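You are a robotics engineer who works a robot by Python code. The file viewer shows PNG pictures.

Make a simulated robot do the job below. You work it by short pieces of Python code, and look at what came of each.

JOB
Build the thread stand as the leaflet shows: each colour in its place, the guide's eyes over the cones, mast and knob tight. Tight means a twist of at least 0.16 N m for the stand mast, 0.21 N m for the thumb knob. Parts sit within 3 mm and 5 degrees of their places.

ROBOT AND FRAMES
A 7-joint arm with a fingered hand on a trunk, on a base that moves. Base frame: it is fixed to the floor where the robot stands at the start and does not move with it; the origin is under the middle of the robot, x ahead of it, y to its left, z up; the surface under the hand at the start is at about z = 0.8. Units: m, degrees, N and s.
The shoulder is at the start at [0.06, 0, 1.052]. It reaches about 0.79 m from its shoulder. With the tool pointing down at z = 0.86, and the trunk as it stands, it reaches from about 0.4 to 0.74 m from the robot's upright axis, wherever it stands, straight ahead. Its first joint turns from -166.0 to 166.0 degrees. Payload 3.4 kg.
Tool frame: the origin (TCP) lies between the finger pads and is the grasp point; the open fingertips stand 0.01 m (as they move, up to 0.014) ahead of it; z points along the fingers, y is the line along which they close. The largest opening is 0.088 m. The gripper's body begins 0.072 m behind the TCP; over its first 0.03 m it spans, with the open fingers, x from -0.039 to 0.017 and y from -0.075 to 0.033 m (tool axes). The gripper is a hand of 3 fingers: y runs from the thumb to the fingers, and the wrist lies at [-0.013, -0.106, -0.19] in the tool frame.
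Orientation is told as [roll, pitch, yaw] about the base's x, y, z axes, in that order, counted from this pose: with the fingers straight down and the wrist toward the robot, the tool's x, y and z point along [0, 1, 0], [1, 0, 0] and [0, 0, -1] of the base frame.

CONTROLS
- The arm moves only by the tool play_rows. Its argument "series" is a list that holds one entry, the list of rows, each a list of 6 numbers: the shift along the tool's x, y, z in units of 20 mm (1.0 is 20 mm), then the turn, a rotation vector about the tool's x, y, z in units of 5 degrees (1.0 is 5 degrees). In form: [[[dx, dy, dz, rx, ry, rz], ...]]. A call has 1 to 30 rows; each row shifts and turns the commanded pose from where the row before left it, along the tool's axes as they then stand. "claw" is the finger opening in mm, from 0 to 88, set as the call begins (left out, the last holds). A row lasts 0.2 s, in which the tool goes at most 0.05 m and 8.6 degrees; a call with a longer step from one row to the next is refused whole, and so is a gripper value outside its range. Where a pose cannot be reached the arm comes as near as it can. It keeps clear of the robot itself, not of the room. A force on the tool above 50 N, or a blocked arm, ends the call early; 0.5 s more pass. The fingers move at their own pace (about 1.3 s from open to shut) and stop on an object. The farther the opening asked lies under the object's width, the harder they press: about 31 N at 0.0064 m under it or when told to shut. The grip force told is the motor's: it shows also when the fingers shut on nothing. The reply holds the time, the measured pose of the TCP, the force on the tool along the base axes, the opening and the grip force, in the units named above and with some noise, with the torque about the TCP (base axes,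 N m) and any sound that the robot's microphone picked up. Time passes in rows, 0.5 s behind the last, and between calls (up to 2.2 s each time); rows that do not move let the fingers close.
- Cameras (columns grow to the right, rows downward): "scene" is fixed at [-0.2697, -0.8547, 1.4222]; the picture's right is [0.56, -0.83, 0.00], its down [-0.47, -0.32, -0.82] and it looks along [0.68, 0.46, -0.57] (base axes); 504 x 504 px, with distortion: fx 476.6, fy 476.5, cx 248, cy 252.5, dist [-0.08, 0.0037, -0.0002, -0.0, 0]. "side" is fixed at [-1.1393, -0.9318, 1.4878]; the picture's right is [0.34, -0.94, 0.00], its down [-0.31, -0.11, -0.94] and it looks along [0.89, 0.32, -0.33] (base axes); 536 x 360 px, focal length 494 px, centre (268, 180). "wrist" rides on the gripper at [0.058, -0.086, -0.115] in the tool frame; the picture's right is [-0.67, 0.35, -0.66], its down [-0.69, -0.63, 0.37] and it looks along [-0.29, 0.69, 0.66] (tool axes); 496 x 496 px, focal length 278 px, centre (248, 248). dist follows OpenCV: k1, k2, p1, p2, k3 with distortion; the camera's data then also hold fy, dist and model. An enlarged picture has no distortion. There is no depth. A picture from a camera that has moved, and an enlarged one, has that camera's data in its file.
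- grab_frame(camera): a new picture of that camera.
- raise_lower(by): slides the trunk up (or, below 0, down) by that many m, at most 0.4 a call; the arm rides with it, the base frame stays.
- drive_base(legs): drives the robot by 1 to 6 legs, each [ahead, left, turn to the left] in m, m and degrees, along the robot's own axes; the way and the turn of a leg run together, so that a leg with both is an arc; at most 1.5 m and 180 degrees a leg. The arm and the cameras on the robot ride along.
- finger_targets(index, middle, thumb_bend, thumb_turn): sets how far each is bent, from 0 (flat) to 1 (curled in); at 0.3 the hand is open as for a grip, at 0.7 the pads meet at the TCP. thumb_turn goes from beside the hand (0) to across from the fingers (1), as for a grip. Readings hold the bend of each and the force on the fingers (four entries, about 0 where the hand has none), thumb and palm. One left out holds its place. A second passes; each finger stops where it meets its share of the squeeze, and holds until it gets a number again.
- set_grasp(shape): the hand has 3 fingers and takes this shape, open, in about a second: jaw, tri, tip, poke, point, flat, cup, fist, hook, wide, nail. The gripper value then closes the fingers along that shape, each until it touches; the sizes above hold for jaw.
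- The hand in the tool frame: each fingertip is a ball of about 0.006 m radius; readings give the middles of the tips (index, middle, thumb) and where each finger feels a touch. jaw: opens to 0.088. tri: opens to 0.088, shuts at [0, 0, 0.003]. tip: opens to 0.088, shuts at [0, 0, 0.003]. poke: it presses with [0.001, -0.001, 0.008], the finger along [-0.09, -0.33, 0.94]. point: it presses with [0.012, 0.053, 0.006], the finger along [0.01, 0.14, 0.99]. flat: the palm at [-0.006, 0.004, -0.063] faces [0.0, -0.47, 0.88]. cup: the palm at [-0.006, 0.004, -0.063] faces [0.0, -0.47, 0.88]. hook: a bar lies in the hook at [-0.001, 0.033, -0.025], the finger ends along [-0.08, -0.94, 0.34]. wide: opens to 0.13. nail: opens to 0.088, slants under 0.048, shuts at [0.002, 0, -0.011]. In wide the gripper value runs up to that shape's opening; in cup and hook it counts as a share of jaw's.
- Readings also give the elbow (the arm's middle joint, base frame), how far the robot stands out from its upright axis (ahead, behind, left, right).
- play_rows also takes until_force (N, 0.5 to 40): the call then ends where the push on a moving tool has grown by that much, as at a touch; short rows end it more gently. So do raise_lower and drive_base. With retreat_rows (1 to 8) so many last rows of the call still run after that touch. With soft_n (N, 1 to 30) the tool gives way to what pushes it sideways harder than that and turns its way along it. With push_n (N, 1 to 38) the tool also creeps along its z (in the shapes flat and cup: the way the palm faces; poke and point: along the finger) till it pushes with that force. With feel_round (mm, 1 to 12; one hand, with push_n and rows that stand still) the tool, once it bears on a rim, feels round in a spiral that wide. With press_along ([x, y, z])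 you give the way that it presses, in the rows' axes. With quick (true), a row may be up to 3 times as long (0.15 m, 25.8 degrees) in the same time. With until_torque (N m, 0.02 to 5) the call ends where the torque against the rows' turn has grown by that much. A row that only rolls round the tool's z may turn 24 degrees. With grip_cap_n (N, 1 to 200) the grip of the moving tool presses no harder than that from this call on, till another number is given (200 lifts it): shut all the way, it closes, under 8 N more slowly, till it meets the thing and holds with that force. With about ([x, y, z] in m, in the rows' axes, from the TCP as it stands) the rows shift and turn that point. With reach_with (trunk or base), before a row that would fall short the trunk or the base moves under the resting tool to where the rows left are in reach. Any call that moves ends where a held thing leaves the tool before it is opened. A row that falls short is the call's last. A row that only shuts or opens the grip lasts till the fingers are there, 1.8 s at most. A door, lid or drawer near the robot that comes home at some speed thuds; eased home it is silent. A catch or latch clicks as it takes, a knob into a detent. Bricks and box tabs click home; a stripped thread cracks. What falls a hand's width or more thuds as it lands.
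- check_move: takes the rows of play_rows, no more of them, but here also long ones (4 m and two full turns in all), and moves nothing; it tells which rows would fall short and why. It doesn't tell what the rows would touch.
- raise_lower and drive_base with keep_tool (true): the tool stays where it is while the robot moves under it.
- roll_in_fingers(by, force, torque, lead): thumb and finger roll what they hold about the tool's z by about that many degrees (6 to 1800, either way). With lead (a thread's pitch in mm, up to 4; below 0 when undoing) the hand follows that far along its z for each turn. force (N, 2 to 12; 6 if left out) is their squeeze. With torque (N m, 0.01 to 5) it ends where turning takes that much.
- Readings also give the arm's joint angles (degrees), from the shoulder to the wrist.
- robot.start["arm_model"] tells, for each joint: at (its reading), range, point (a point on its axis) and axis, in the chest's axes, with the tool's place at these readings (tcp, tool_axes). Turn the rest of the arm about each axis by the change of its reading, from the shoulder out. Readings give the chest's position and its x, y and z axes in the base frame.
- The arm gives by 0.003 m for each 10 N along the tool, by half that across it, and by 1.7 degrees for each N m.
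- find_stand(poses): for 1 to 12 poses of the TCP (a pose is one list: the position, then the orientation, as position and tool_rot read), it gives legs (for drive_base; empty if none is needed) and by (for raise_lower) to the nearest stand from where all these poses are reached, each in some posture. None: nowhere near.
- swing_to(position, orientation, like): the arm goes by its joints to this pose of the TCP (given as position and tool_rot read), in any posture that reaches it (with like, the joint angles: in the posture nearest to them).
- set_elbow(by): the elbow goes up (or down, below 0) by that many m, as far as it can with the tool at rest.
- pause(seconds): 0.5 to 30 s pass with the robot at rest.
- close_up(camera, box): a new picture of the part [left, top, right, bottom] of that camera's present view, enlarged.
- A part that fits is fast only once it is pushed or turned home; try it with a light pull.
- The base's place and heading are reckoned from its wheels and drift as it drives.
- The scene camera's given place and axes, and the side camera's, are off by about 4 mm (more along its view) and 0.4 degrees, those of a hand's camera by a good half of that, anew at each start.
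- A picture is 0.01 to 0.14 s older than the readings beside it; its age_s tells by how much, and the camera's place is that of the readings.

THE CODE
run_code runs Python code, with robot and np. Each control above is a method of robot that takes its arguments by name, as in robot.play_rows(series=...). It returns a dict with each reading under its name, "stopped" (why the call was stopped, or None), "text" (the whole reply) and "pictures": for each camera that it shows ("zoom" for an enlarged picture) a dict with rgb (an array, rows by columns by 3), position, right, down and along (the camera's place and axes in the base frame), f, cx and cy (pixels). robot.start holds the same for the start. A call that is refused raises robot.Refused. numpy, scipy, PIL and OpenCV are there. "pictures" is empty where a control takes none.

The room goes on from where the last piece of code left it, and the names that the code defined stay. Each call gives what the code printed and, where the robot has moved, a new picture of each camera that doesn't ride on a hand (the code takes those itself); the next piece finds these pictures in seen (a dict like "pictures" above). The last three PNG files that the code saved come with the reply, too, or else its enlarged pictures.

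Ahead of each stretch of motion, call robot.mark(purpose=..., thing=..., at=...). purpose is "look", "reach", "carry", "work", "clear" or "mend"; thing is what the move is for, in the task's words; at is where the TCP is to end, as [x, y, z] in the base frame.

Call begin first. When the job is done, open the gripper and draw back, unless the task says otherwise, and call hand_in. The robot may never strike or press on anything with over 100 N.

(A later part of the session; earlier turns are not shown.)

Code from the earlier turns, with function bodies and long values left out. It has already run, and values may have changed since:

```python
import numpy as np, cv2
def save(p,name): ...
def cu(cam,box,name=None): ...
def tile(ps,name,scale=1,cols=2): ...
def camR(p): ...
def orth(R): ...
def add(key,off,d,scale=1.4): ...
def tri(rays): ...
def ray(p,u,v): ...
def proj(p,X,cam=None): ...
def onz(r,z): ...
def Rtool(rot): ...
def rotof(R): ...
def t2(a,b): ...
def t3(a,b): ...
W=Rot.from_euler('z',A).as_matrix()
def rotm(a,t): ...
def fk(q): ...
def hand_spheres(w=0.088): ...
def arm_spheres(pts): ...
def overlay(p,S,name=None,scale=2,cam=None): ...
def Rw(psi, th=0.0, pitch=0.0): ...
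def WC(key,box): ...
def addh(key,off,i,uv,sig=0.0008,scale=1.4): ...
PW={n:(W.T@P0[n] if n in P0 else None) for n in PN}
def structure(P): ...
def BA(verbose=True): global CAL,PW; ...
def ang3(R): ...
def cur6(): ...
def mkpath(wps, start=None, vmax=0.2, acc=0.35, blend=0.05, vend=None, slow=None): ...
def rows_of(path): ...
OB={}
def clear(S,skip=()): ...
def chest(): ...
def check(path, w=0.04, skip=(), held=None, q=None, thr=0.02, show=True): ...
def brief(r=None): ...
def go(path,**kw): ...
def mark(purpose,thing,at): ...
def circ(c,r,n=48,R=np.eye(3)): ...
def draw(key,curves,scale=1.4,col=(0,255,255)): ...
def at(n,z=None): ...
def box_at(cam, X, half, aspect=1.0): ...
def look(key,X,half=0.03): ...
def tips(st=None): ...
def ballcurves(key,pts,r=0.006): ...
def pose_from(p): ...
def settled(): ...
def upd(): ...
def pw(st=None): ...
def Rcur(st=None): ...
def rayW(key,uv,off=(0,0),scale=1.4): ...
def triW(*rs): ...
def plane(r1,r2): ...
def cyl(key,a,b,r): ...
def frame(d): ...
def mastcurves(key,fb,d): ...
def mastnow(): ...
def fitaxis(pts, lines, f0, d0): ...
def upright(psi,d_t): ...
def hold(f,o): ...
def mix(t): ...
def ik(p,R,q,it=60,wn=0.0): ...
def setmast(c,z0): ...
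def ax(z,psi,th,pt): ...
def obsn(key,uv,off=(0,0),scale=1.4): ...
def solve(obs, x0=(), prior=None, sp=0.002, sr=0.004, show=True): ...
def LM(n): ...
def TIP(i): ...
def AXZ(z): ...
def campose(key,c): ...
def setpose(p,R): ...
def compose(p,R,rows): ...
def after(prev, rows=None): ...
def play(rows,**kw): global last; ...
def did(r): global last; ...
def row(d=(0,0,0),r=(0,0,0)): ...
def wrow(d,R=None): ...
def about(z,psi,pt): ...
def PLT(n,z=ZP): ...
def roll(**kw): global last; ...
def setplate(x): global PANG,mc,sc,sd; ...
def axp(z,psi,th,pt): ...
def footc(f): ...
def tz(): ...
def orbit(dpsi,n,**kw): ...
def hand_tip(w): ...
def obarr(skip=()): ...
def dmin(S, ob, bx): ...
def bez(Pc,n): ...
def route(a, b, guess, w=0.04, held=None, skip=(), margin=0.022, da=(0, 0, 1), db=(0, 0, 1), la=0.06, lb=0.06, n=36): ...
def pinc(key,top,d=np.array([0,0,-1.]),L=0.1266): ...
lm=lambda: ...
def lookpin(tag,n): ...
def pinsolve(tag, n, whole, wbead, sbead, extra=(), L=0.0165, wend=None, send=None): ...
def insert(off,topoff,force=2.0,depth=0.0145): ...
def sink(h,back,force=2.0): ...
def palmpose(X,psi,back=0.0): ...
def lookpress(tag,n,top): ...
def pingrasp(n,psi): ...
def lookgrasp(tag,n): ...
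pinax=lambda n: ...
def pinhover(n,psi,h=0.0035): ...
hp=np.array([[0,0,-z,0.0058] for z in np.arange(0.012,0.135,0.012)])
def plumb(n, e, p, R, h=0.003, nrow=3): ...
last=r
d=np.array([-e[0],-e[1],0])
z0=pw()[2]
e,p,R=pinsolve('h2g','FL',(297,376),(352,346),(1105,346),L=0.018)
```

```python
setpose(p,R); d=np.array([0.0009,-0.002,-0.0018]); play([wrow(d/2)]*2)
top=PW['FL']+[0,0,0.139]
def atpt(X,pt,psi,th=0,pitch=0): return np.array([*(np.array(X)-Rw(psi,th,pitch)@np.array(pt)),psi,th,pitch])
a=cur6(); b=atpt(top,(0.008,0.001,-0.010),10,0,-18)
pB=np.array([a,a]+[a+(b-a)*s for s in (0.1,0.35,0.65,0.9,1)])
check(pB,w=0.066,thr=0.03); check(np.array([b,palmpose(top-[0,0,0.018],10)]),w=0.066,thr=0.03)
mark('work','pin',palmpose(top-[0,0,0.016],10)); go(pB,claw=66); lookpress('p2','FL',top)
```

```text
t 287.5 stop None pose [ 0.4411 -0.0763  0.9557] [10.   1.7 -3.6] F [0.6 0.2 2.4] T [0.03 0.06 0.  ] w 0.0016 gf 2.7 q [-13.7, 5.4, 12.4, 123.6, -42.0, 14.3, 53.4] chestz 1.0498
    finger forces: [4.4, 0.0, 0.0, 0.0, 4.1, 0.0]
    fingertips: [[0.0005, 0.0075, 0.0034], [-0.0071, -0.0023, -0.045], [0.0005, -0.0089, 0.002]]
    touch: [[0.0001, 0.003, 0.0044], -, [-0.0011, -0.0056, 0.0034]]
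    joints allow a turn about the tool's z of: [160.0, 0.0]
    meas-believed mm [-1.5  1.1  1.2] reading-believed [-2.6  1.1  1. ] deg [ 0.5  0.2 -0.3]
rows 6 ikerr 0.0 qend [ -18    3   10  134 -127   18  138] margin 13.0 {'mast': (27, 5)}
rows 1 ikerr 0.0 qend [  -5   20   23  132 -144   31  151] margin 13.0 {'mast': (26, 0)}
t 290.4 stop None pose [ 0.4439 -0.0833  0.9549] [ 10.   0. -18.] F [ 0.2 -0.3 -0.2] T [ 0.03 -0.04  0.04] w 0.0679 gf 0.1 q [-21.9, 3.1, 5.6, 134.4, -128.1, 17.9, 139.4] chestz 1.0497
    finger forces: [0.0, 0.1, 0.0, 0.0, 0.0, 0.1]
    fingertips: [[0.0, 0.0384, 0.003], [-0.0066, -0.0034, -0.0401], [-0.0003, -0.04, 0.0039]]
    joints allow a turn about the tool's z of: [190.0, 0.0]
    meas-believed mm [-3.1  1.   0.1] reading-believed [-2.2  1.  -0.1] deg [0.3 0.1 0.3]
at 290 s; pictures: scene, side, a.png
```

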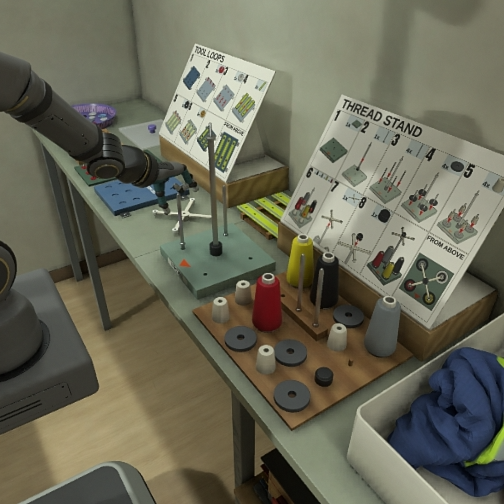

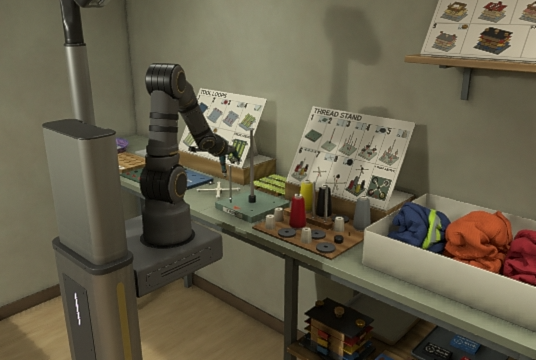

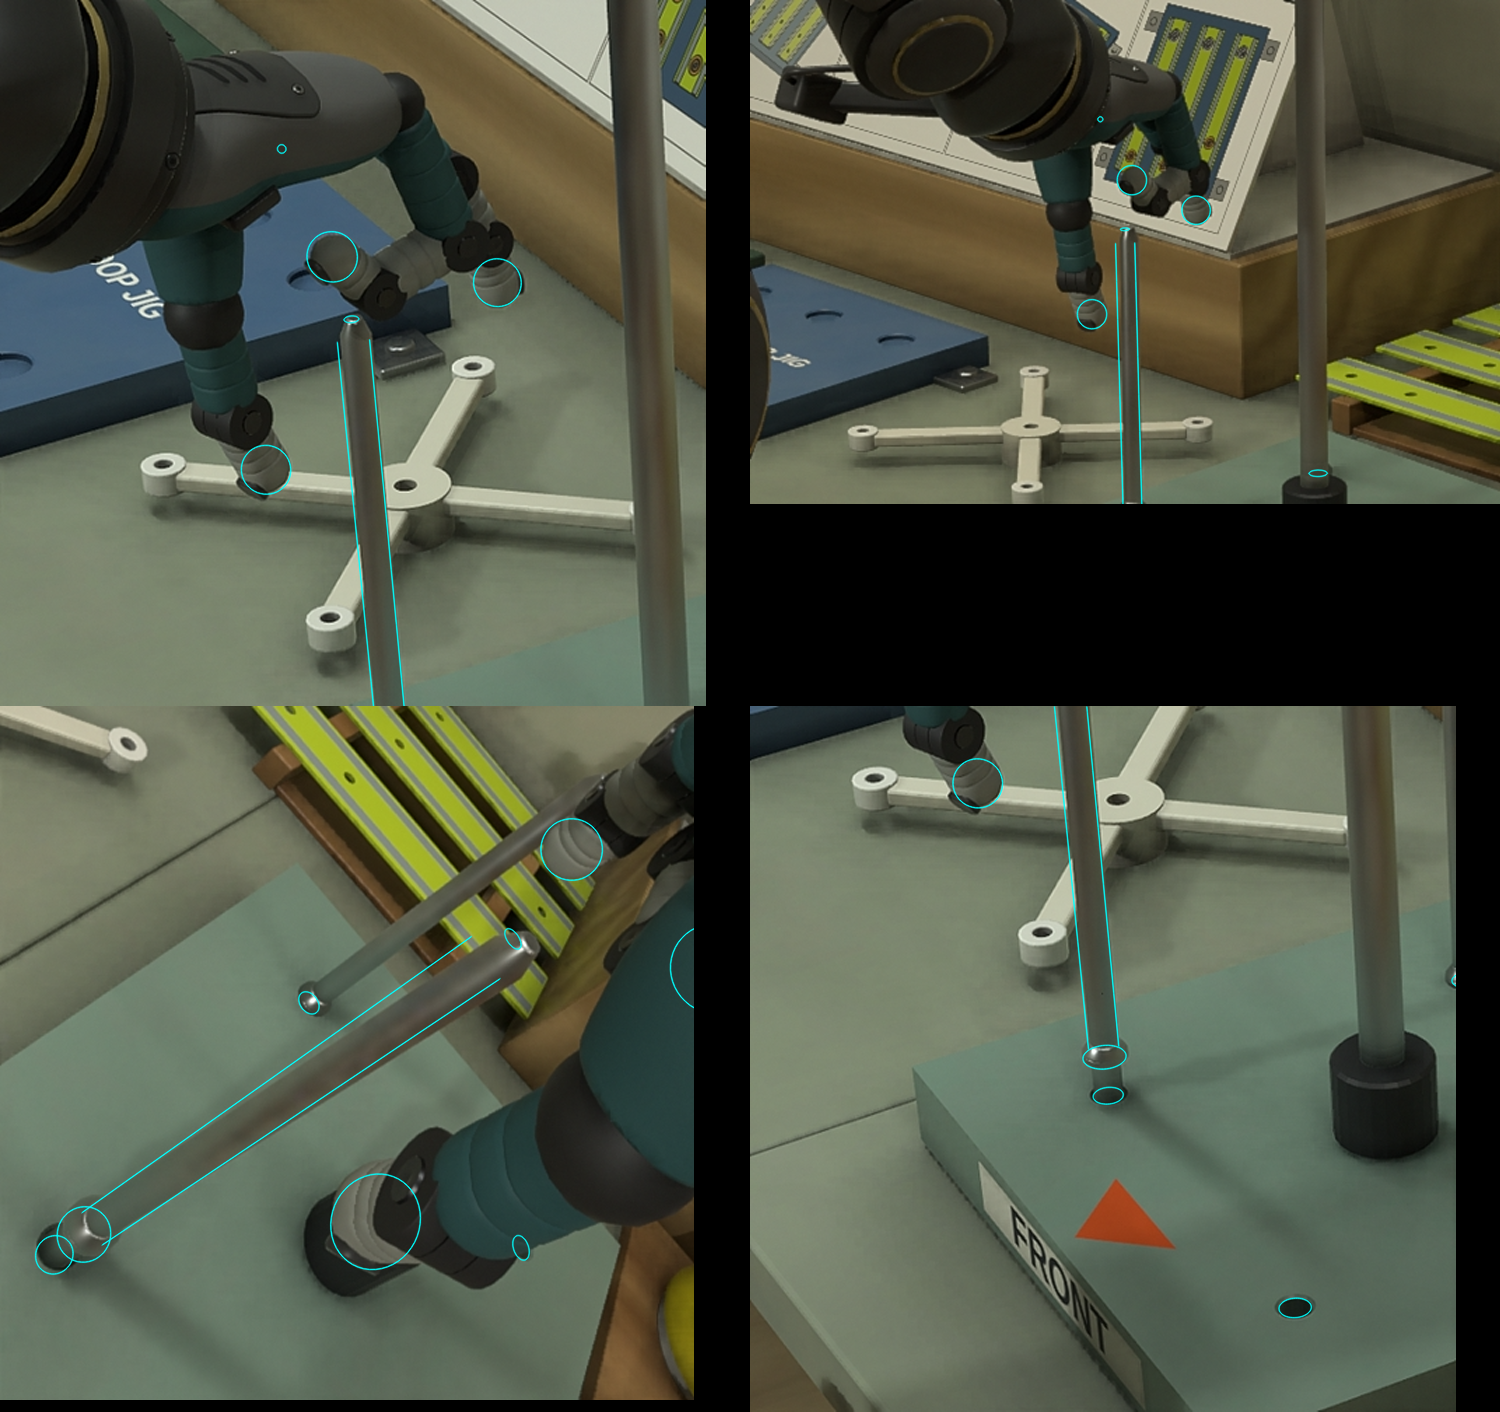

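```python
def presssolve(tag,n,wtop,whole,stop):
    T=lambda x,p,R:x[:3]
    x,p,R=solve([(obsn('w_'+tag,wtop,(0,706)),T,2e-4),(obsn('w_'+tag,whole,(0,706)),LM(n),4e-4),(obsn('s_'+tag,stop),T,2e-4)],PW[n]+[0,0,0.139],prior=lambda x,p,R:[(x[2]-0.9652)/0.001])
    print('top-hole',x-PW[n],'in tool',R.T@(x-p)); return x,p,R
x,p,R=presssolve('p2','FL',(529,941),(56,1255),(353,321)); setpose(p,R)
def palmpress(x,psi):
    pre=palmpose(x,psi,0.002); pB=mkpath([pre],vmax=0.08); go(pB,until_force=5) if False else go(pB)
    z0=pw()[2]; play([wrow([0,0,-0.003])]*9,until_force=20); print('down',round((z0-pw()[2])*1000,1),last['heard'])
palmpress(x,10); lookpress('p2b','FL',PW['FL']+[0,0,0.1286])
```

```text
hand err mm [ 0.7 -0.1 -2.1] deg [ 0.04 -0.1  -0.  ] res [-0.   0.   0.  -0.1  0.  -0. ]
top-hole [-0.0003 -0.0016  0.1394] in tool [ 0.0067  0.0006 -0.0127]
t 292.0 stop None pose [ 0.4589 -0.0812  0.9056] [ 10.   0. -18.] F [-0.4  0.  -0.6] T [-0.   -0.02 -0.01] w 0.0679 gf 0.1 q [-18.9, 14.1, 8.1, 132.2, -143.6, 24.9, 154.3] chestz 1.0497
    finger forces: [0.0, 0.0, 0.1, 0.1, 0.0, 0.0]
    fingertips: [[0.0, 0.0384, 0.003], [-0.0066, -0.0034, -0.0401], [-0.0003, -0.04, 0.0039]]
    joints allow a turn about the tool's z of: [190.0, -10.0]
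    meas-believed mm [-4.3  1.7  1.7] reading-believed [-2.5  1.9  2.7] deg [0.3 0.1 0.1]
t 294.3 stop None pose [ 0.4589 -0.0812  0.8786] [ 10.   0. -18.] F [-0.4  0.5 13.6] T [ 0.    0.21 -0.01] w 0.0679 gf 0.1 q [-12.6, 19.2, 14.4, 131.8, -147.0, 29.5, 156.1] chestz 1.0517
    finger forces: [0.0, 0.0, 0.0, 0.0, 0.1, 11.8]
    fingertips: [[0.0, 0.0384, 0.003], [-0.0066, -0.0034, -0.0401], [-0.0003, -0.04, 0.0039]]
    joints allow a turn about the tool's z of: [190.0, -10.0]
    heard: snap
    meas-believed mm [-1.2  2.   8.5] reading-believed [-1.   1.6  7.2] deg [ 0.2  0.2 -0. ]
down 27.0 snap
at 294 s; pictures: scene, side, a.png
```

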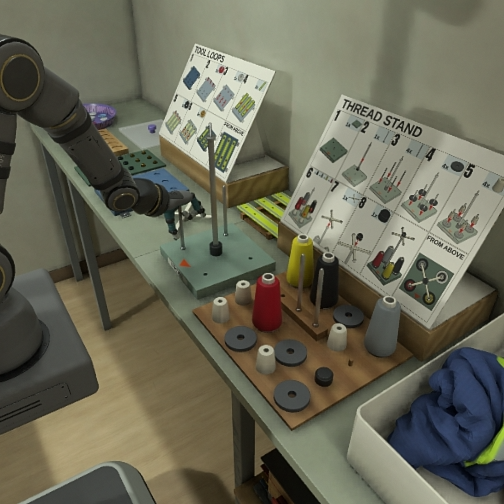

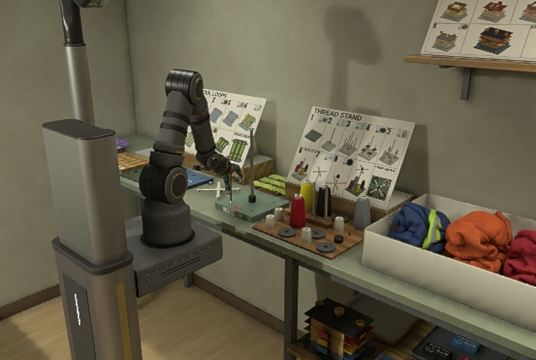

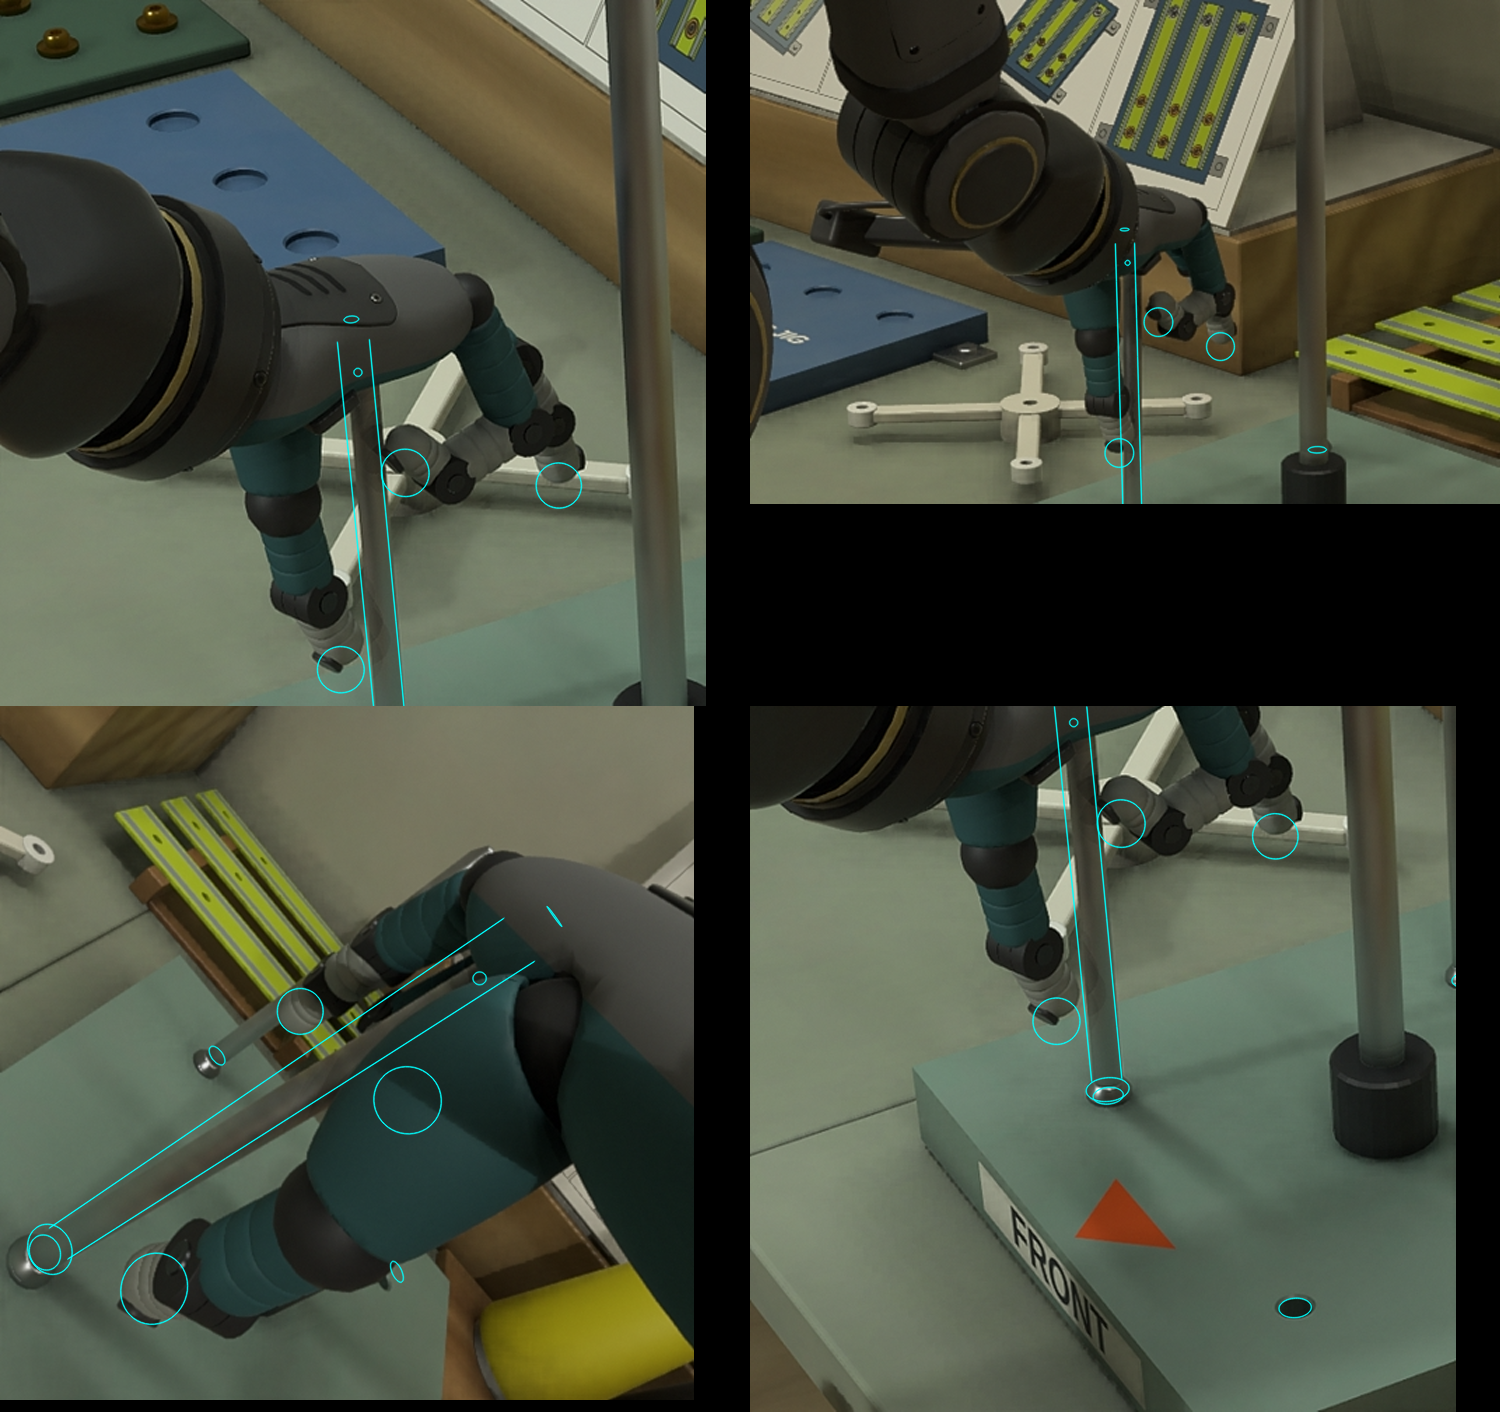

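```python
OB['pFL']=(PW['FL'][0],PW['FL'][1],0.8257,0.954,0.004,0.004)
c0=cur6(); up=c0.copy(); up[2]=0.982; up[5]=-14; up[0]-=0.003
pA=mkpath([np.r_[c0[:2],0.94,c0[3:]],up],vmax=0.15); q1=check(pA,w=0.066,skip=('pFL',),thr=0.03)
g=pingrasp('pin3',15)
wps=[[0.405,-0.085,0.995,10,0,-5],[0.40,-0.17,0.995,11,0,0],[0.47,-0.31,0.987,13,0,0],[g[0],g[1],0.985,15,0,0],g]
pB=mkpath(wps,start=up,vmax=0.24,blend=[0.04,0.06,0.06,0.025],slow=(0.015,0.04)); check(pB[:6],w=0.06,q=q1,thr=0.03); check(pB,w=0.02,q=q1,skip=('pin3',),thr=0.03)
print(robot.check_move(series=[(rows_of(pA)+rows_of(pB))[:30]])['text'])
```

```text
rows 6 ikerr 0.0 qend [ 45   7  73 127 -91  19  97] margin 15.0 {'mast': (25, 0)}
rows 5 ikerr 0.0 qend [  8 -11  23 132   3  20   2] margin 15.0 {'pFL': (20, 0), 'mast': (26, 0)}
rows 15 ikerr 0.0 qend [ 19  26  -4  96  44  35 -69] margin 15.0 {'pFL': (17, 0), 'mast': (27, 0)}
every row is in reach
fingertips at the last pose, as now bent (base frame): [[0.38, -0.559, 0.944], [0.337, -0.561, 0.987], [0.302, -0.549, 0.943]]
at 294 s; pictures: scene, side
```

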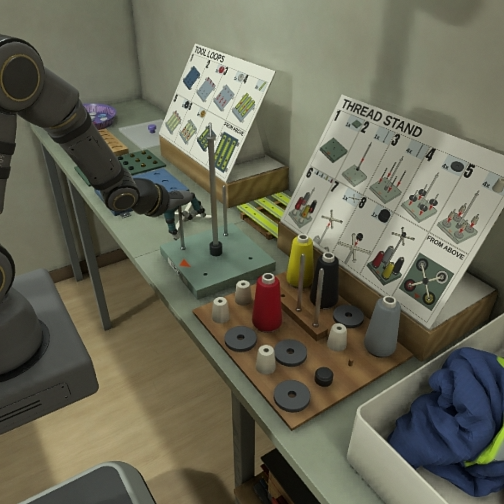

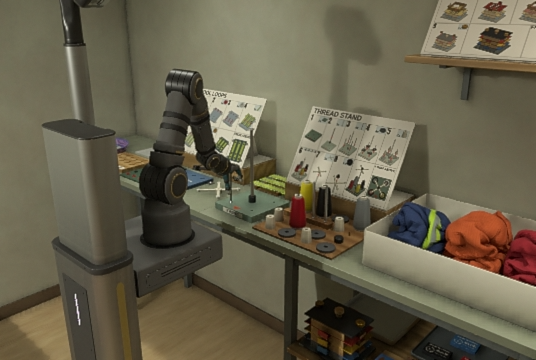

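```python
mark('clear','pin',up); go(pA)
mark('reach','pin',g); go(pB,claw=20); lookgrasp('g3','pin3')
```

```text
t 296.0 stop None pose [ 0.4559 -0.0812  0.982 ] [ 10.   0. -14.] F [-0.6  0.8  0. ] T [-0.    0.01  0.02] w 0.0679 gf 0.0 q [-18.1, 1.3, 8.0, 127.6, -86.9, 12.0, 96.7] chestz 1.0513
    finger forces: [0.0, 0.0, 0.1, 0.0, 0.1, 0.1]
    fingertips: [[0.0, 0.0384, 0.003], [-0.0066, -0.0034, -0.0401], [-0.0003, -0.04, 0.0039]]
    joints allow a turn about the tool's z of: [180.0, -350.0]
    meas-believed mm [-1.9 -0.1  2.4] reading-believed [-2.2  1.2  3.1] deg [ 0.5  0.1 -0.3]
t 299.6 stop None pose [ 0.5299 -0.3803  0.9449] [15.  0. -0.] F [-0.3  0.5  1.1] T [-0.01  0.04  0.  ] w 0.0208 gf 0.0 q [-8.1, 31.3, -39.0, 95.7, 65.0, 45.3, -80.2] chestz 1.0513
    finger forces: [0.0, 0.0, 0.0, 0.1, 0.0, 0.0]
    fingertips: [[-0.0001, 0.0147, 0.0029], [-0.0066, -0.0034, -0.0401], [-0.0006, -0.0168, 0.0034]]
    joints allow a turn about the tool's z of: [150.0, -80.0]
    meas-believed mm [0.5 0.5 1.7] reading-believed [-0.3  0.2  2. ] deg [ 0.5 -0.2 -0.2]
at 300 s; pictures: scene, side, a.png
```

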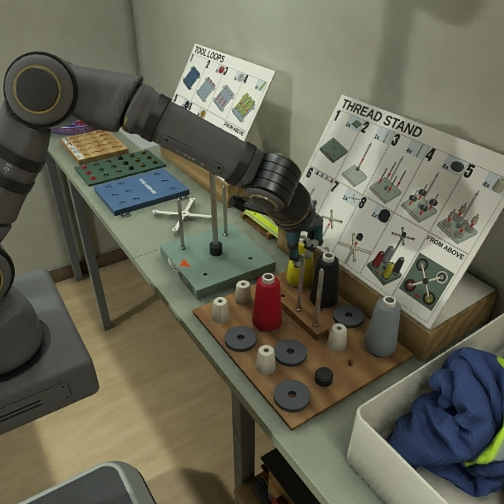

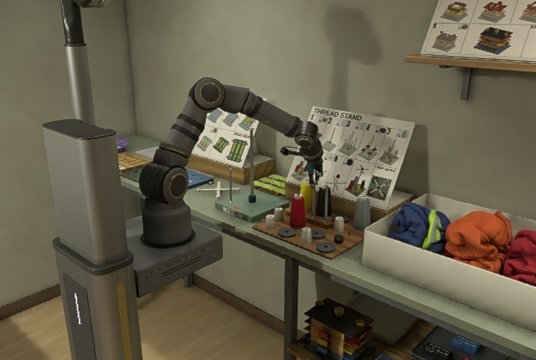

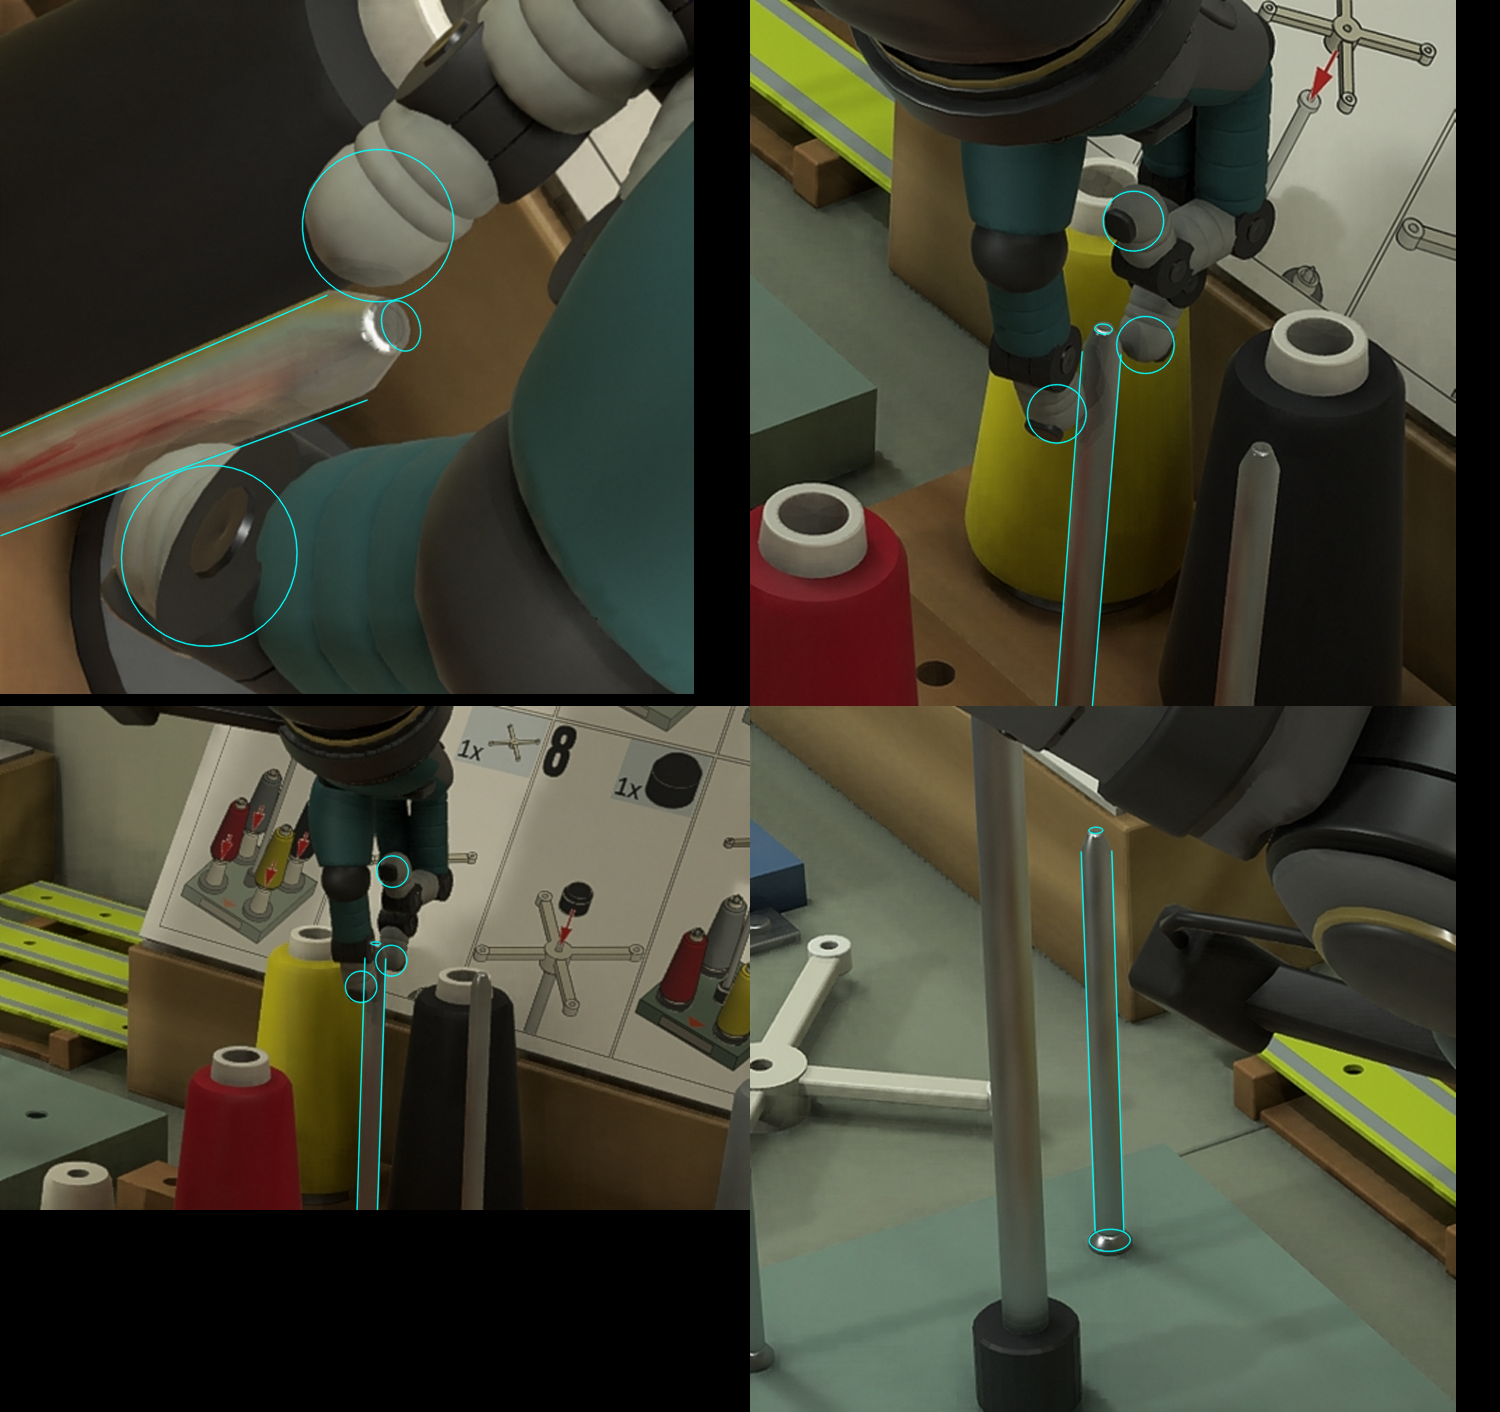

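```python
x,p,R=solve([(obsn('w_g3',(389,323)),LM('pin3'),1.5e-4),(obsn('w_g3',(0,482)),pinax('pin3'),3e-4),(obsn('s_g3',(1146,338),(750,0)),TIP(0),7e-4),(obsn('s_g3',(1055,407),(750,0)),TIP(2),7e-4)],sp=0.003)
print('pin top in tool',R.T@(PW['pin3']-p)*1000); setpose(p,Rcur())
play([row()]*2,claw=0,grip_cap_n=5); OB.pop('pin3',None)
hv=pinhover('BR',38,0.003); c0=cur6()
wps=[[c0[0],c0[1],0.992,15,0,0],[hv[0],hv[1]-0.003,0.988,38,0,0],hv]
pB=mkpath(wps,vmax=0.15,acc=0.2,blend=[0.022,0.03],slow=(0.012,0.03)); print(np.round(pB,3))
check(pB,w=0.01,held=hp,thr=0.05); print(last['elbow'],W.T@np.array(last['elbow']))
top=PW['BR']+[0,0,0.139]; check(np.array([hv,atpt(top,(0.008,0.001,-0.010),38,0,-18),palmpose(top-[0,0,0.02],38)]),w=0.066,thr=0.05);
```

```text
hand err mm [-0.8 -0.2  1.8] deg [ 0.04 -0.02 -0.01] res [-0.   0.  -0.1 -0.4  0.4  0.   0.3]
pin top in tool [ 0.4416  0.1037 -7.2288]
t 301.4 stop None pose [ 0.5291 -0.3805  0.9467] [15.  0. -0.] F [-0.  -0.4 -0.3] T [ 0.02 -0.04  0.01] w 0.0036 gf 5.0 q [-8.1, 31.3, -39.0, 95.7, 65.0, 45.3, -80.3] chestz 1.0513
    mean force: [0.02, -0.07, 0.17]
    finger forces: [5.0, 0.0, 0.0, 0.0, 5.1, 0.1]
    fingertips: [[0.0011, 0.0081, 0.0029], [-0.0073, -0.0022, -0.0453], [0.0002, -0.0086, 0.0022]]
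    touch: [[0.0017, 0.0043, 0.0029], -, [0.0001, -0.0027, 0.0028]]
    joints allow a turn about the tool's z of: [150.0, -80.0]
    meas-believed mm [ 1.2  0.8 -0.1] reading-believed [0.3 0.5 0.1] deg [ 0.5 -0.2 -0.2]
[[ 0.529 -0.381  0.947 15.     0.    -0.   ]
 [ 0.529 -0.381  0.95  15.     0.    -0.   ]
 [ 0.529 -0.381  0.962 15.     0.    -0.   ]
 [ 0.529 -0.38   0.978 15.095  0.    -0.   ]
 [ 0.53  -0.374  0.988 15.836  0.    -0.   ]
 [ 0.531 -0.361  0.992 17.348  0.     0.   ]
 [ 0.533 -0.342  0.991 19.646  0.     0.   ]
 [ 0.535 -0.318  0.991 22.578  0.     0.   ]
 [ 0.537 -0.294  0.99  25.574  0.     0.   ]
 [ 0.54  -0.269  0.99  28.57   0.     0.   ]
 [ 0.542 -0.245  0.989 31.566  0.     0.   ]
 [ 0.544 -0.221  0.989 34.436  0.     0.   ]
 [ 0.546 -0.204  0.986 36.563  0.     0.   ]
 [ 0.547 -0.194  0.979 37.669  0.     0.   ]
 [ 0.547 -0.191  0.973 37.949  0.     0.   ]
 [ 0.547 -0.189  0.968 38.     0.     0.   ]
 [ 0.547 -0.189  0.964 38.     0.     0.   ]]
rows 16 ikerr 0.0 qend [-22  29 -30  92  56  45 -75] margin 51.0 {'H:holder': (-6, 0), 'H:plate': (1, 15), 'H:tray': (3, 0), 'H:table': (9, 0), 'H:red': (28, 0), 'H:yel': (31, 7), 'pin4': (36, 0), 'H:blk': (36, 0), 'red': (37, 0), 'H:pin4': (40, 0), 'blk': (41, 0), 'mcol': (49, 15)}
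[0.082, -0.3081, 1.2602] [ 0.195  -0.2522  1.2602]
rows 2 ikerr 0.0 qend [ -10   37  -18  103  103   42 -125] margin 42.0 {'plate': (37, 1), 'block': (43, 1), 'leaf': (47, 1)}
at 301 s; pictures: scene, side
```

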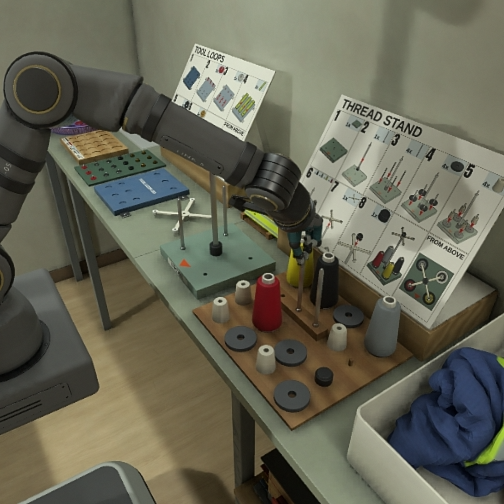

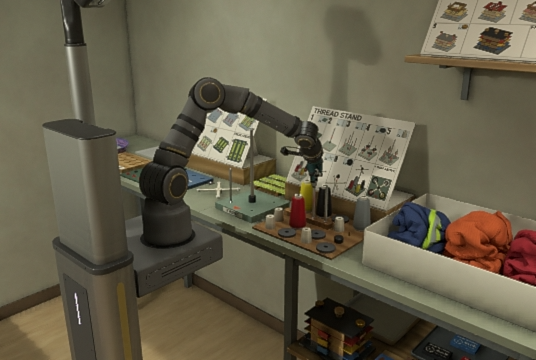

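```python
ptp=np.array([0.0010,0,-0.0074]); hv=np.array(hv); hv[2]+=0.0016
wps=[[c0[0],c0[1],0.994,15,0,0],[hv[0],hv[1]-0.001,0.99,38,0,0],hv]
pB=mkpath(wps,vmax=0.15,acc=0.2,blend=[0.022,0.03],slow=(0.012,0.02))
mark('carry','pin',hv-np.array([0,0,0.009,0,0,0])); play(rows_of(pB)+[row()]*7)
lookpin('h3','BR')
```

```text
t 306.3 stop None pose [ 0.5471 -0.189   0.9659] [38.  0.  0.] F [-0.2 -1.3 -0.7] T [ 0.01  0.03 -0.01] w 0.0025 gf 4.8 q [-25.4, 29.2, -34.0, 92.5, 58.7, 46.2, -75.8] chestz 1.051
    mean force: [0.07, -0.1, -0.79]
    finger forces: [5.1, 0.0, 0.0, 0.0, 5.2, 0.0]
    fingertips: [[0.0011, 0.0081, 0.0029], [-0.0064, -0.0017, -0.0472], [0.0003, -0.0079, 0.0028]]
    touch: [[0.0009, 0.005, 0.0032], -, [0.0005, -0.0033, 0.0029]]
    joints allow a turn about the tool's z of: [150.0, -70.0]
    meas-believed mm [-0.3  1.7  0.1] reading-believed [-2.   0.8 -0.1] deg [ 0.  -0.1 -0.2]
at 306 s; pictures: scene, side, a.png
```

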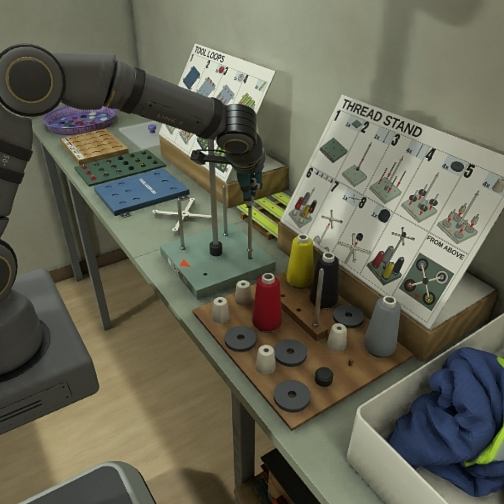

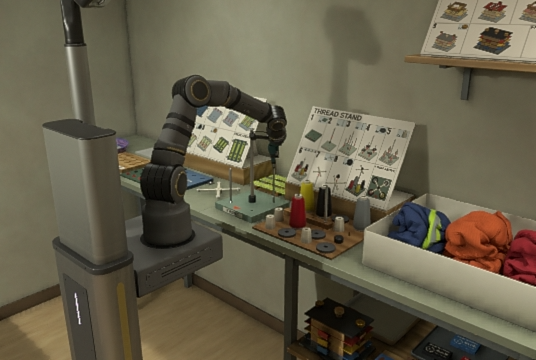

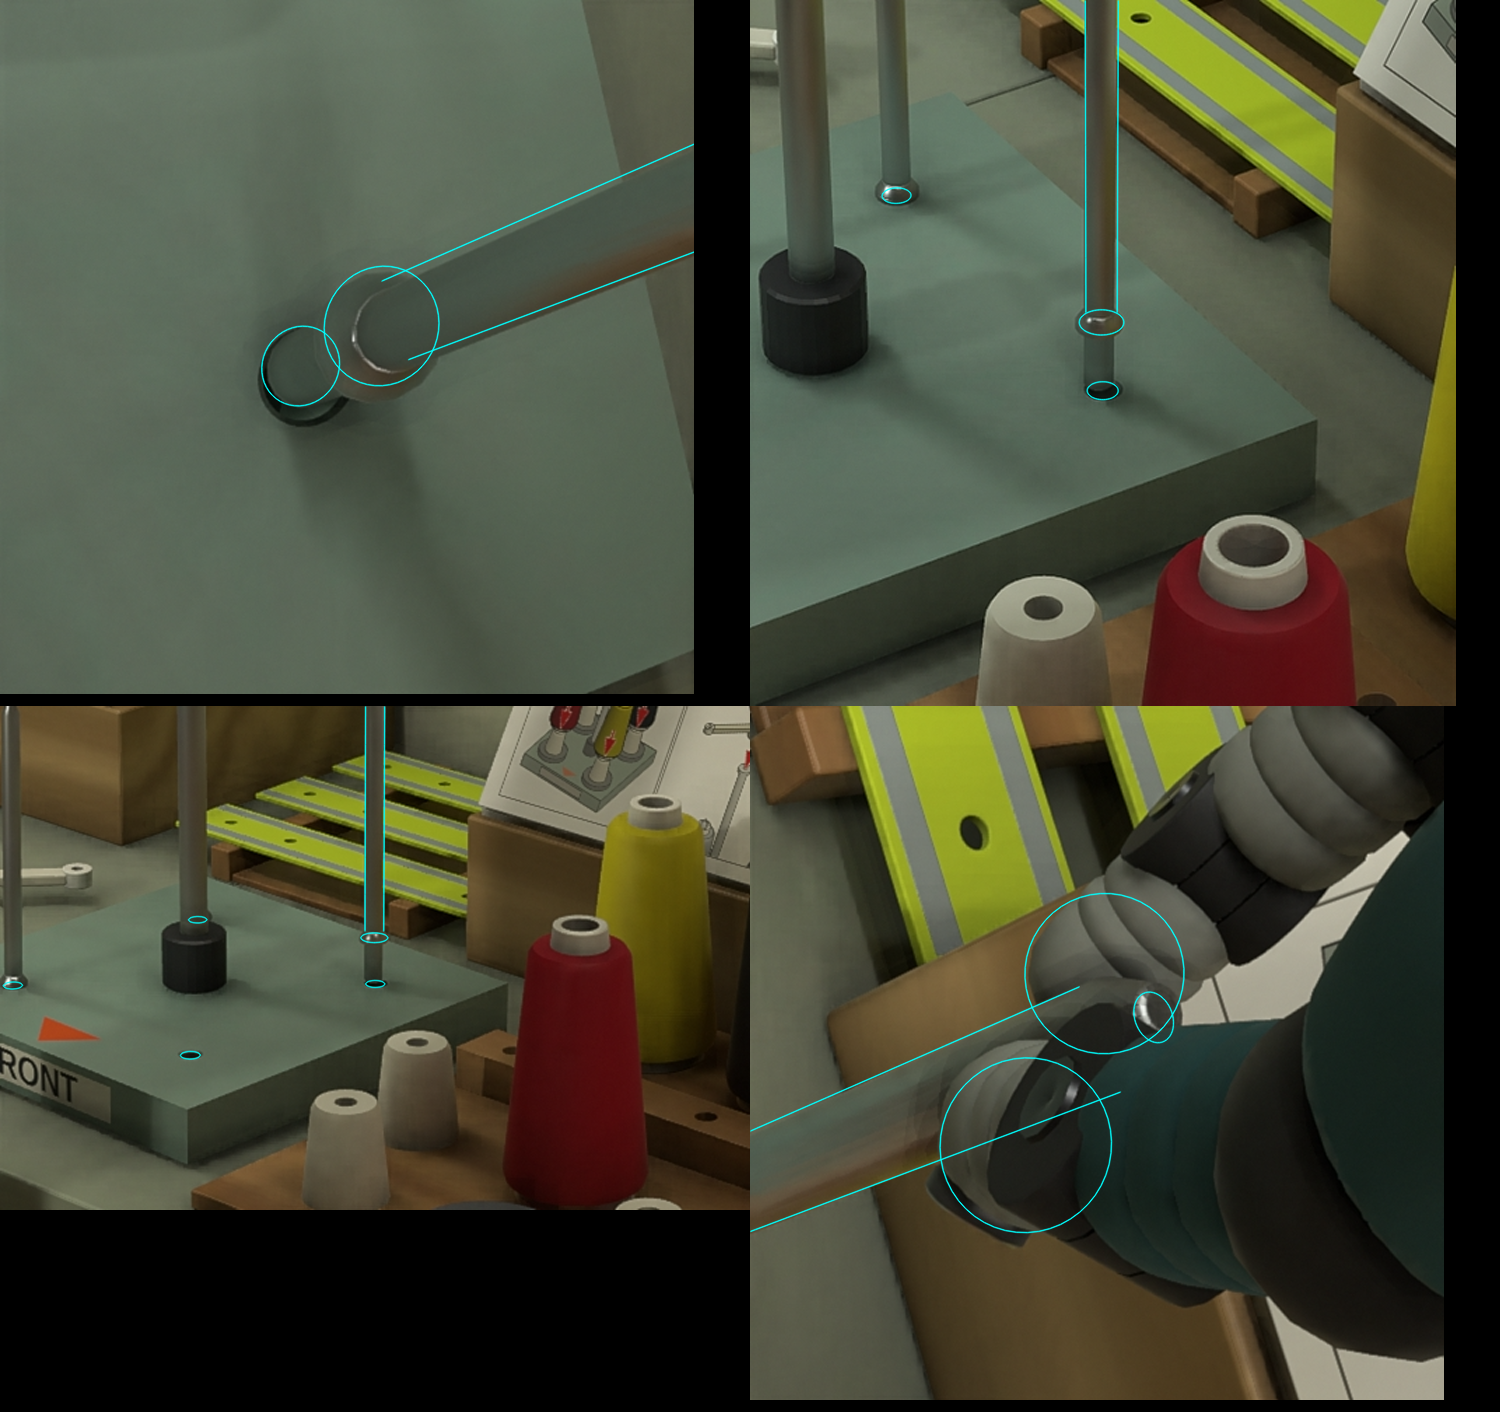

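```python
e,p,R=pinsolve('h3','BR',(305,379),(378,337),(1098,323),L=0.018,wend=(305,368),send=(1099,381))
setpose(p,R); d=np.array([-e[0],-e[1],0])
def sinkpin(e):
    d=np.array([-e[0],-e[1],0]); H=e[2]+0.0058; z0=pw()[2]
    play([wrow(d/2+[0,0,-0.0004])]*2+[wrow([0,0,-(H-0.0008)/6])]*6,until_force=3.0); print('down',(z0-pw()[2])*1000,'of',H*1000)
sinkpin(e); lookpin('h3b','BR')
```

```text
hand err mm [-0.1  1.3 -0.1] deg [ 0.03 -0.01  0.  ] res [-0.  -0.  -0.   0.   0.1  0.   0.1 -0.1 -0.2 -0. ]
bead [-0.0006  0.0011  0.0208] end [-0.0008  0.001   0.0028] top [0.     0.002  0.1475]
t 308.4 stop None pose [ 0.5478 -0.1887  0.9571] [38.  0. -0.] F [0.  0.  1.9] T [-0.01 -0.04  0.  ] w 0.0025 gf 4.7 q [-24.7, 30.0, -33.2, 92.7, 59.7, 45.6, -77.0] chestz 1.0511
    finger forces: [5.5, 0.0, 0.0, 0.0, 5.5, 0.0]
    fingertips: [[0.0011, 0.0081, 0.0029], [-0.0064, -0.0017, -0.0472], [0.0, -0.0067, 0.0036]]
    touch: [[0.0014, 0.0051, 0.0033], -, [0.0002, -0.0029, 0.0028]]
    joints allow a turn about the tool's z of: [150.0, -70.0]
    meas-believed mm [-0.6  0.5  1.1] reading-believed [-1.4  0.9  1. ] deg [ 0.1 -0.2 -0.2]
down 8.616520535559946 of 8.616520535559808
at 308 s; pictures: scene, side, a.png
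```

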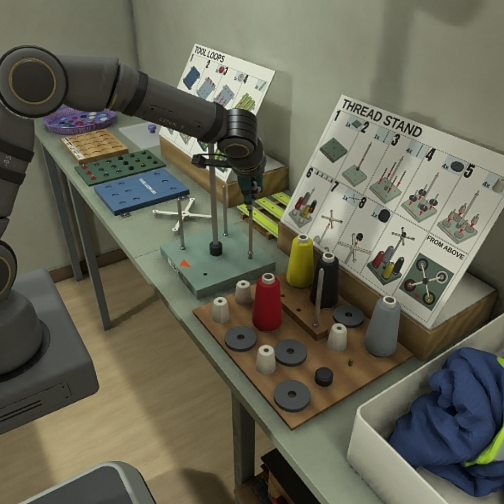

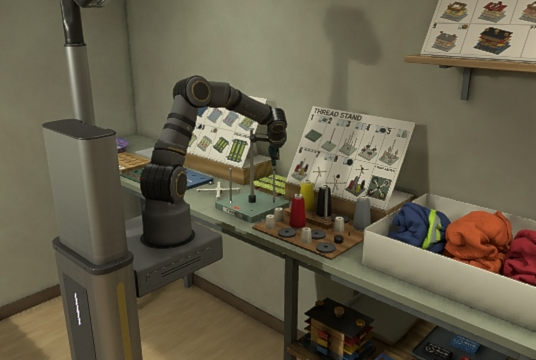

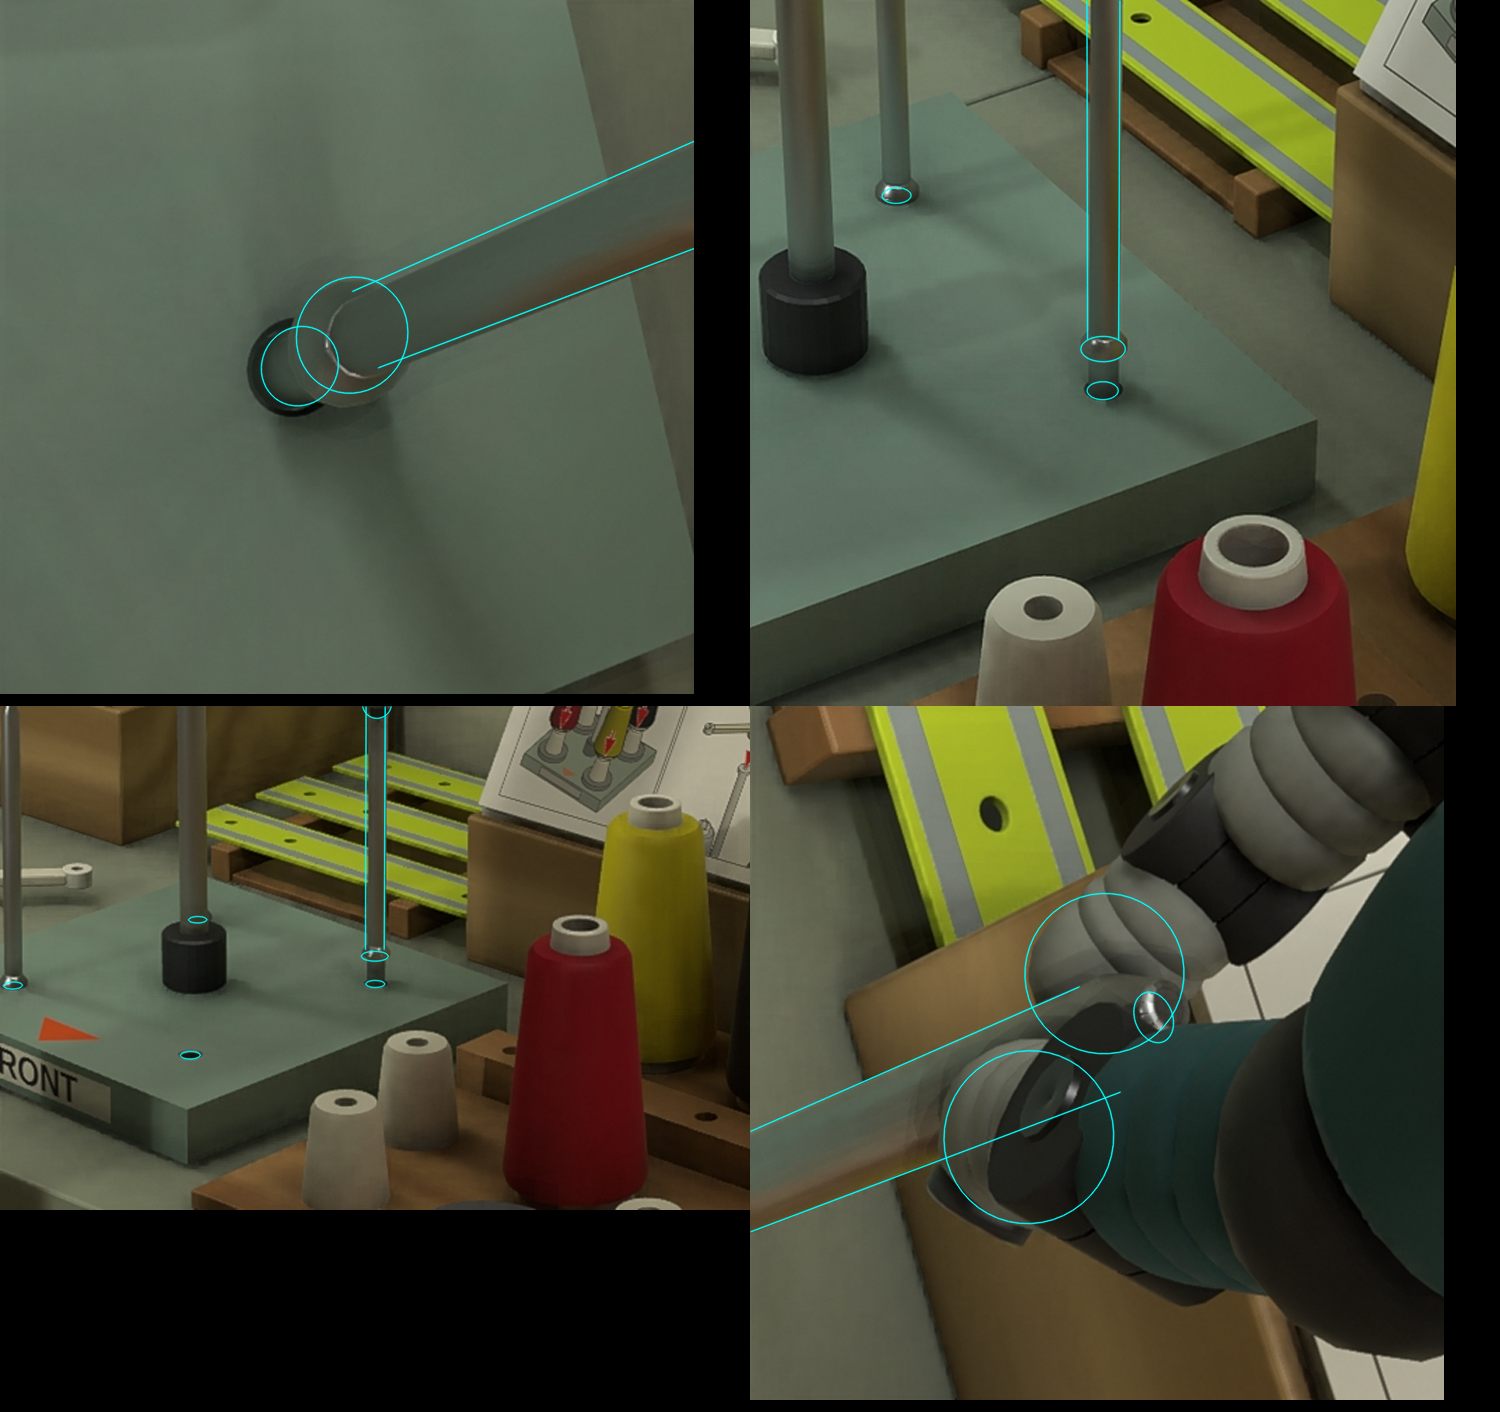

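```python
def openpitch(n,psi,tag):
    top=PW[n]+[0,0,0.1394]; a=cur6(); b=atpt(top,(0.0075,0.001,-0.012),psi,0,-18)
    pB=np.array([a,a]+[a+(b-a)*s for s in (0.1,0.35,0.65,0.9,1)])
    mark('work','pin',palmpose(top-[0,0,0.016],psi)); go(pB,claw=66); lookpress(tag,n,top)
openpitch('BR',38,'p3')
```

```text
t 311.9 stop None pose [ 0.5531 -0.1931  0.9534] [ 38.  -0. -18.] F [ 0.   0.2 -0.6] T [ 0.02 -0.04 -0.02] w 0.0632 gf 0.1 q [-12.7, 26.3, -22.9, 105.1, 90.9, 43.2, -112.3] chestz 1.051
    finger forces: [0.1, 0.1, 0.1, 0.1, 0.0, 0.0]
    fingertips: [[0.0, 0.0386, 0.0027], [-0.0071, -0.0034, -0.0398], [-0.0001, -0.0394, 0.0018]]
    joints allow a turn about the tool's z of: [190.0, -110.0]
    meas-believed mm [-1.1 -0.5  0.6] reading-believed [-1.2 -0.6  0.9] deg [ 0.1 -0.1 -0.3]
at 312 s; pictures: scene, side, a.png
```

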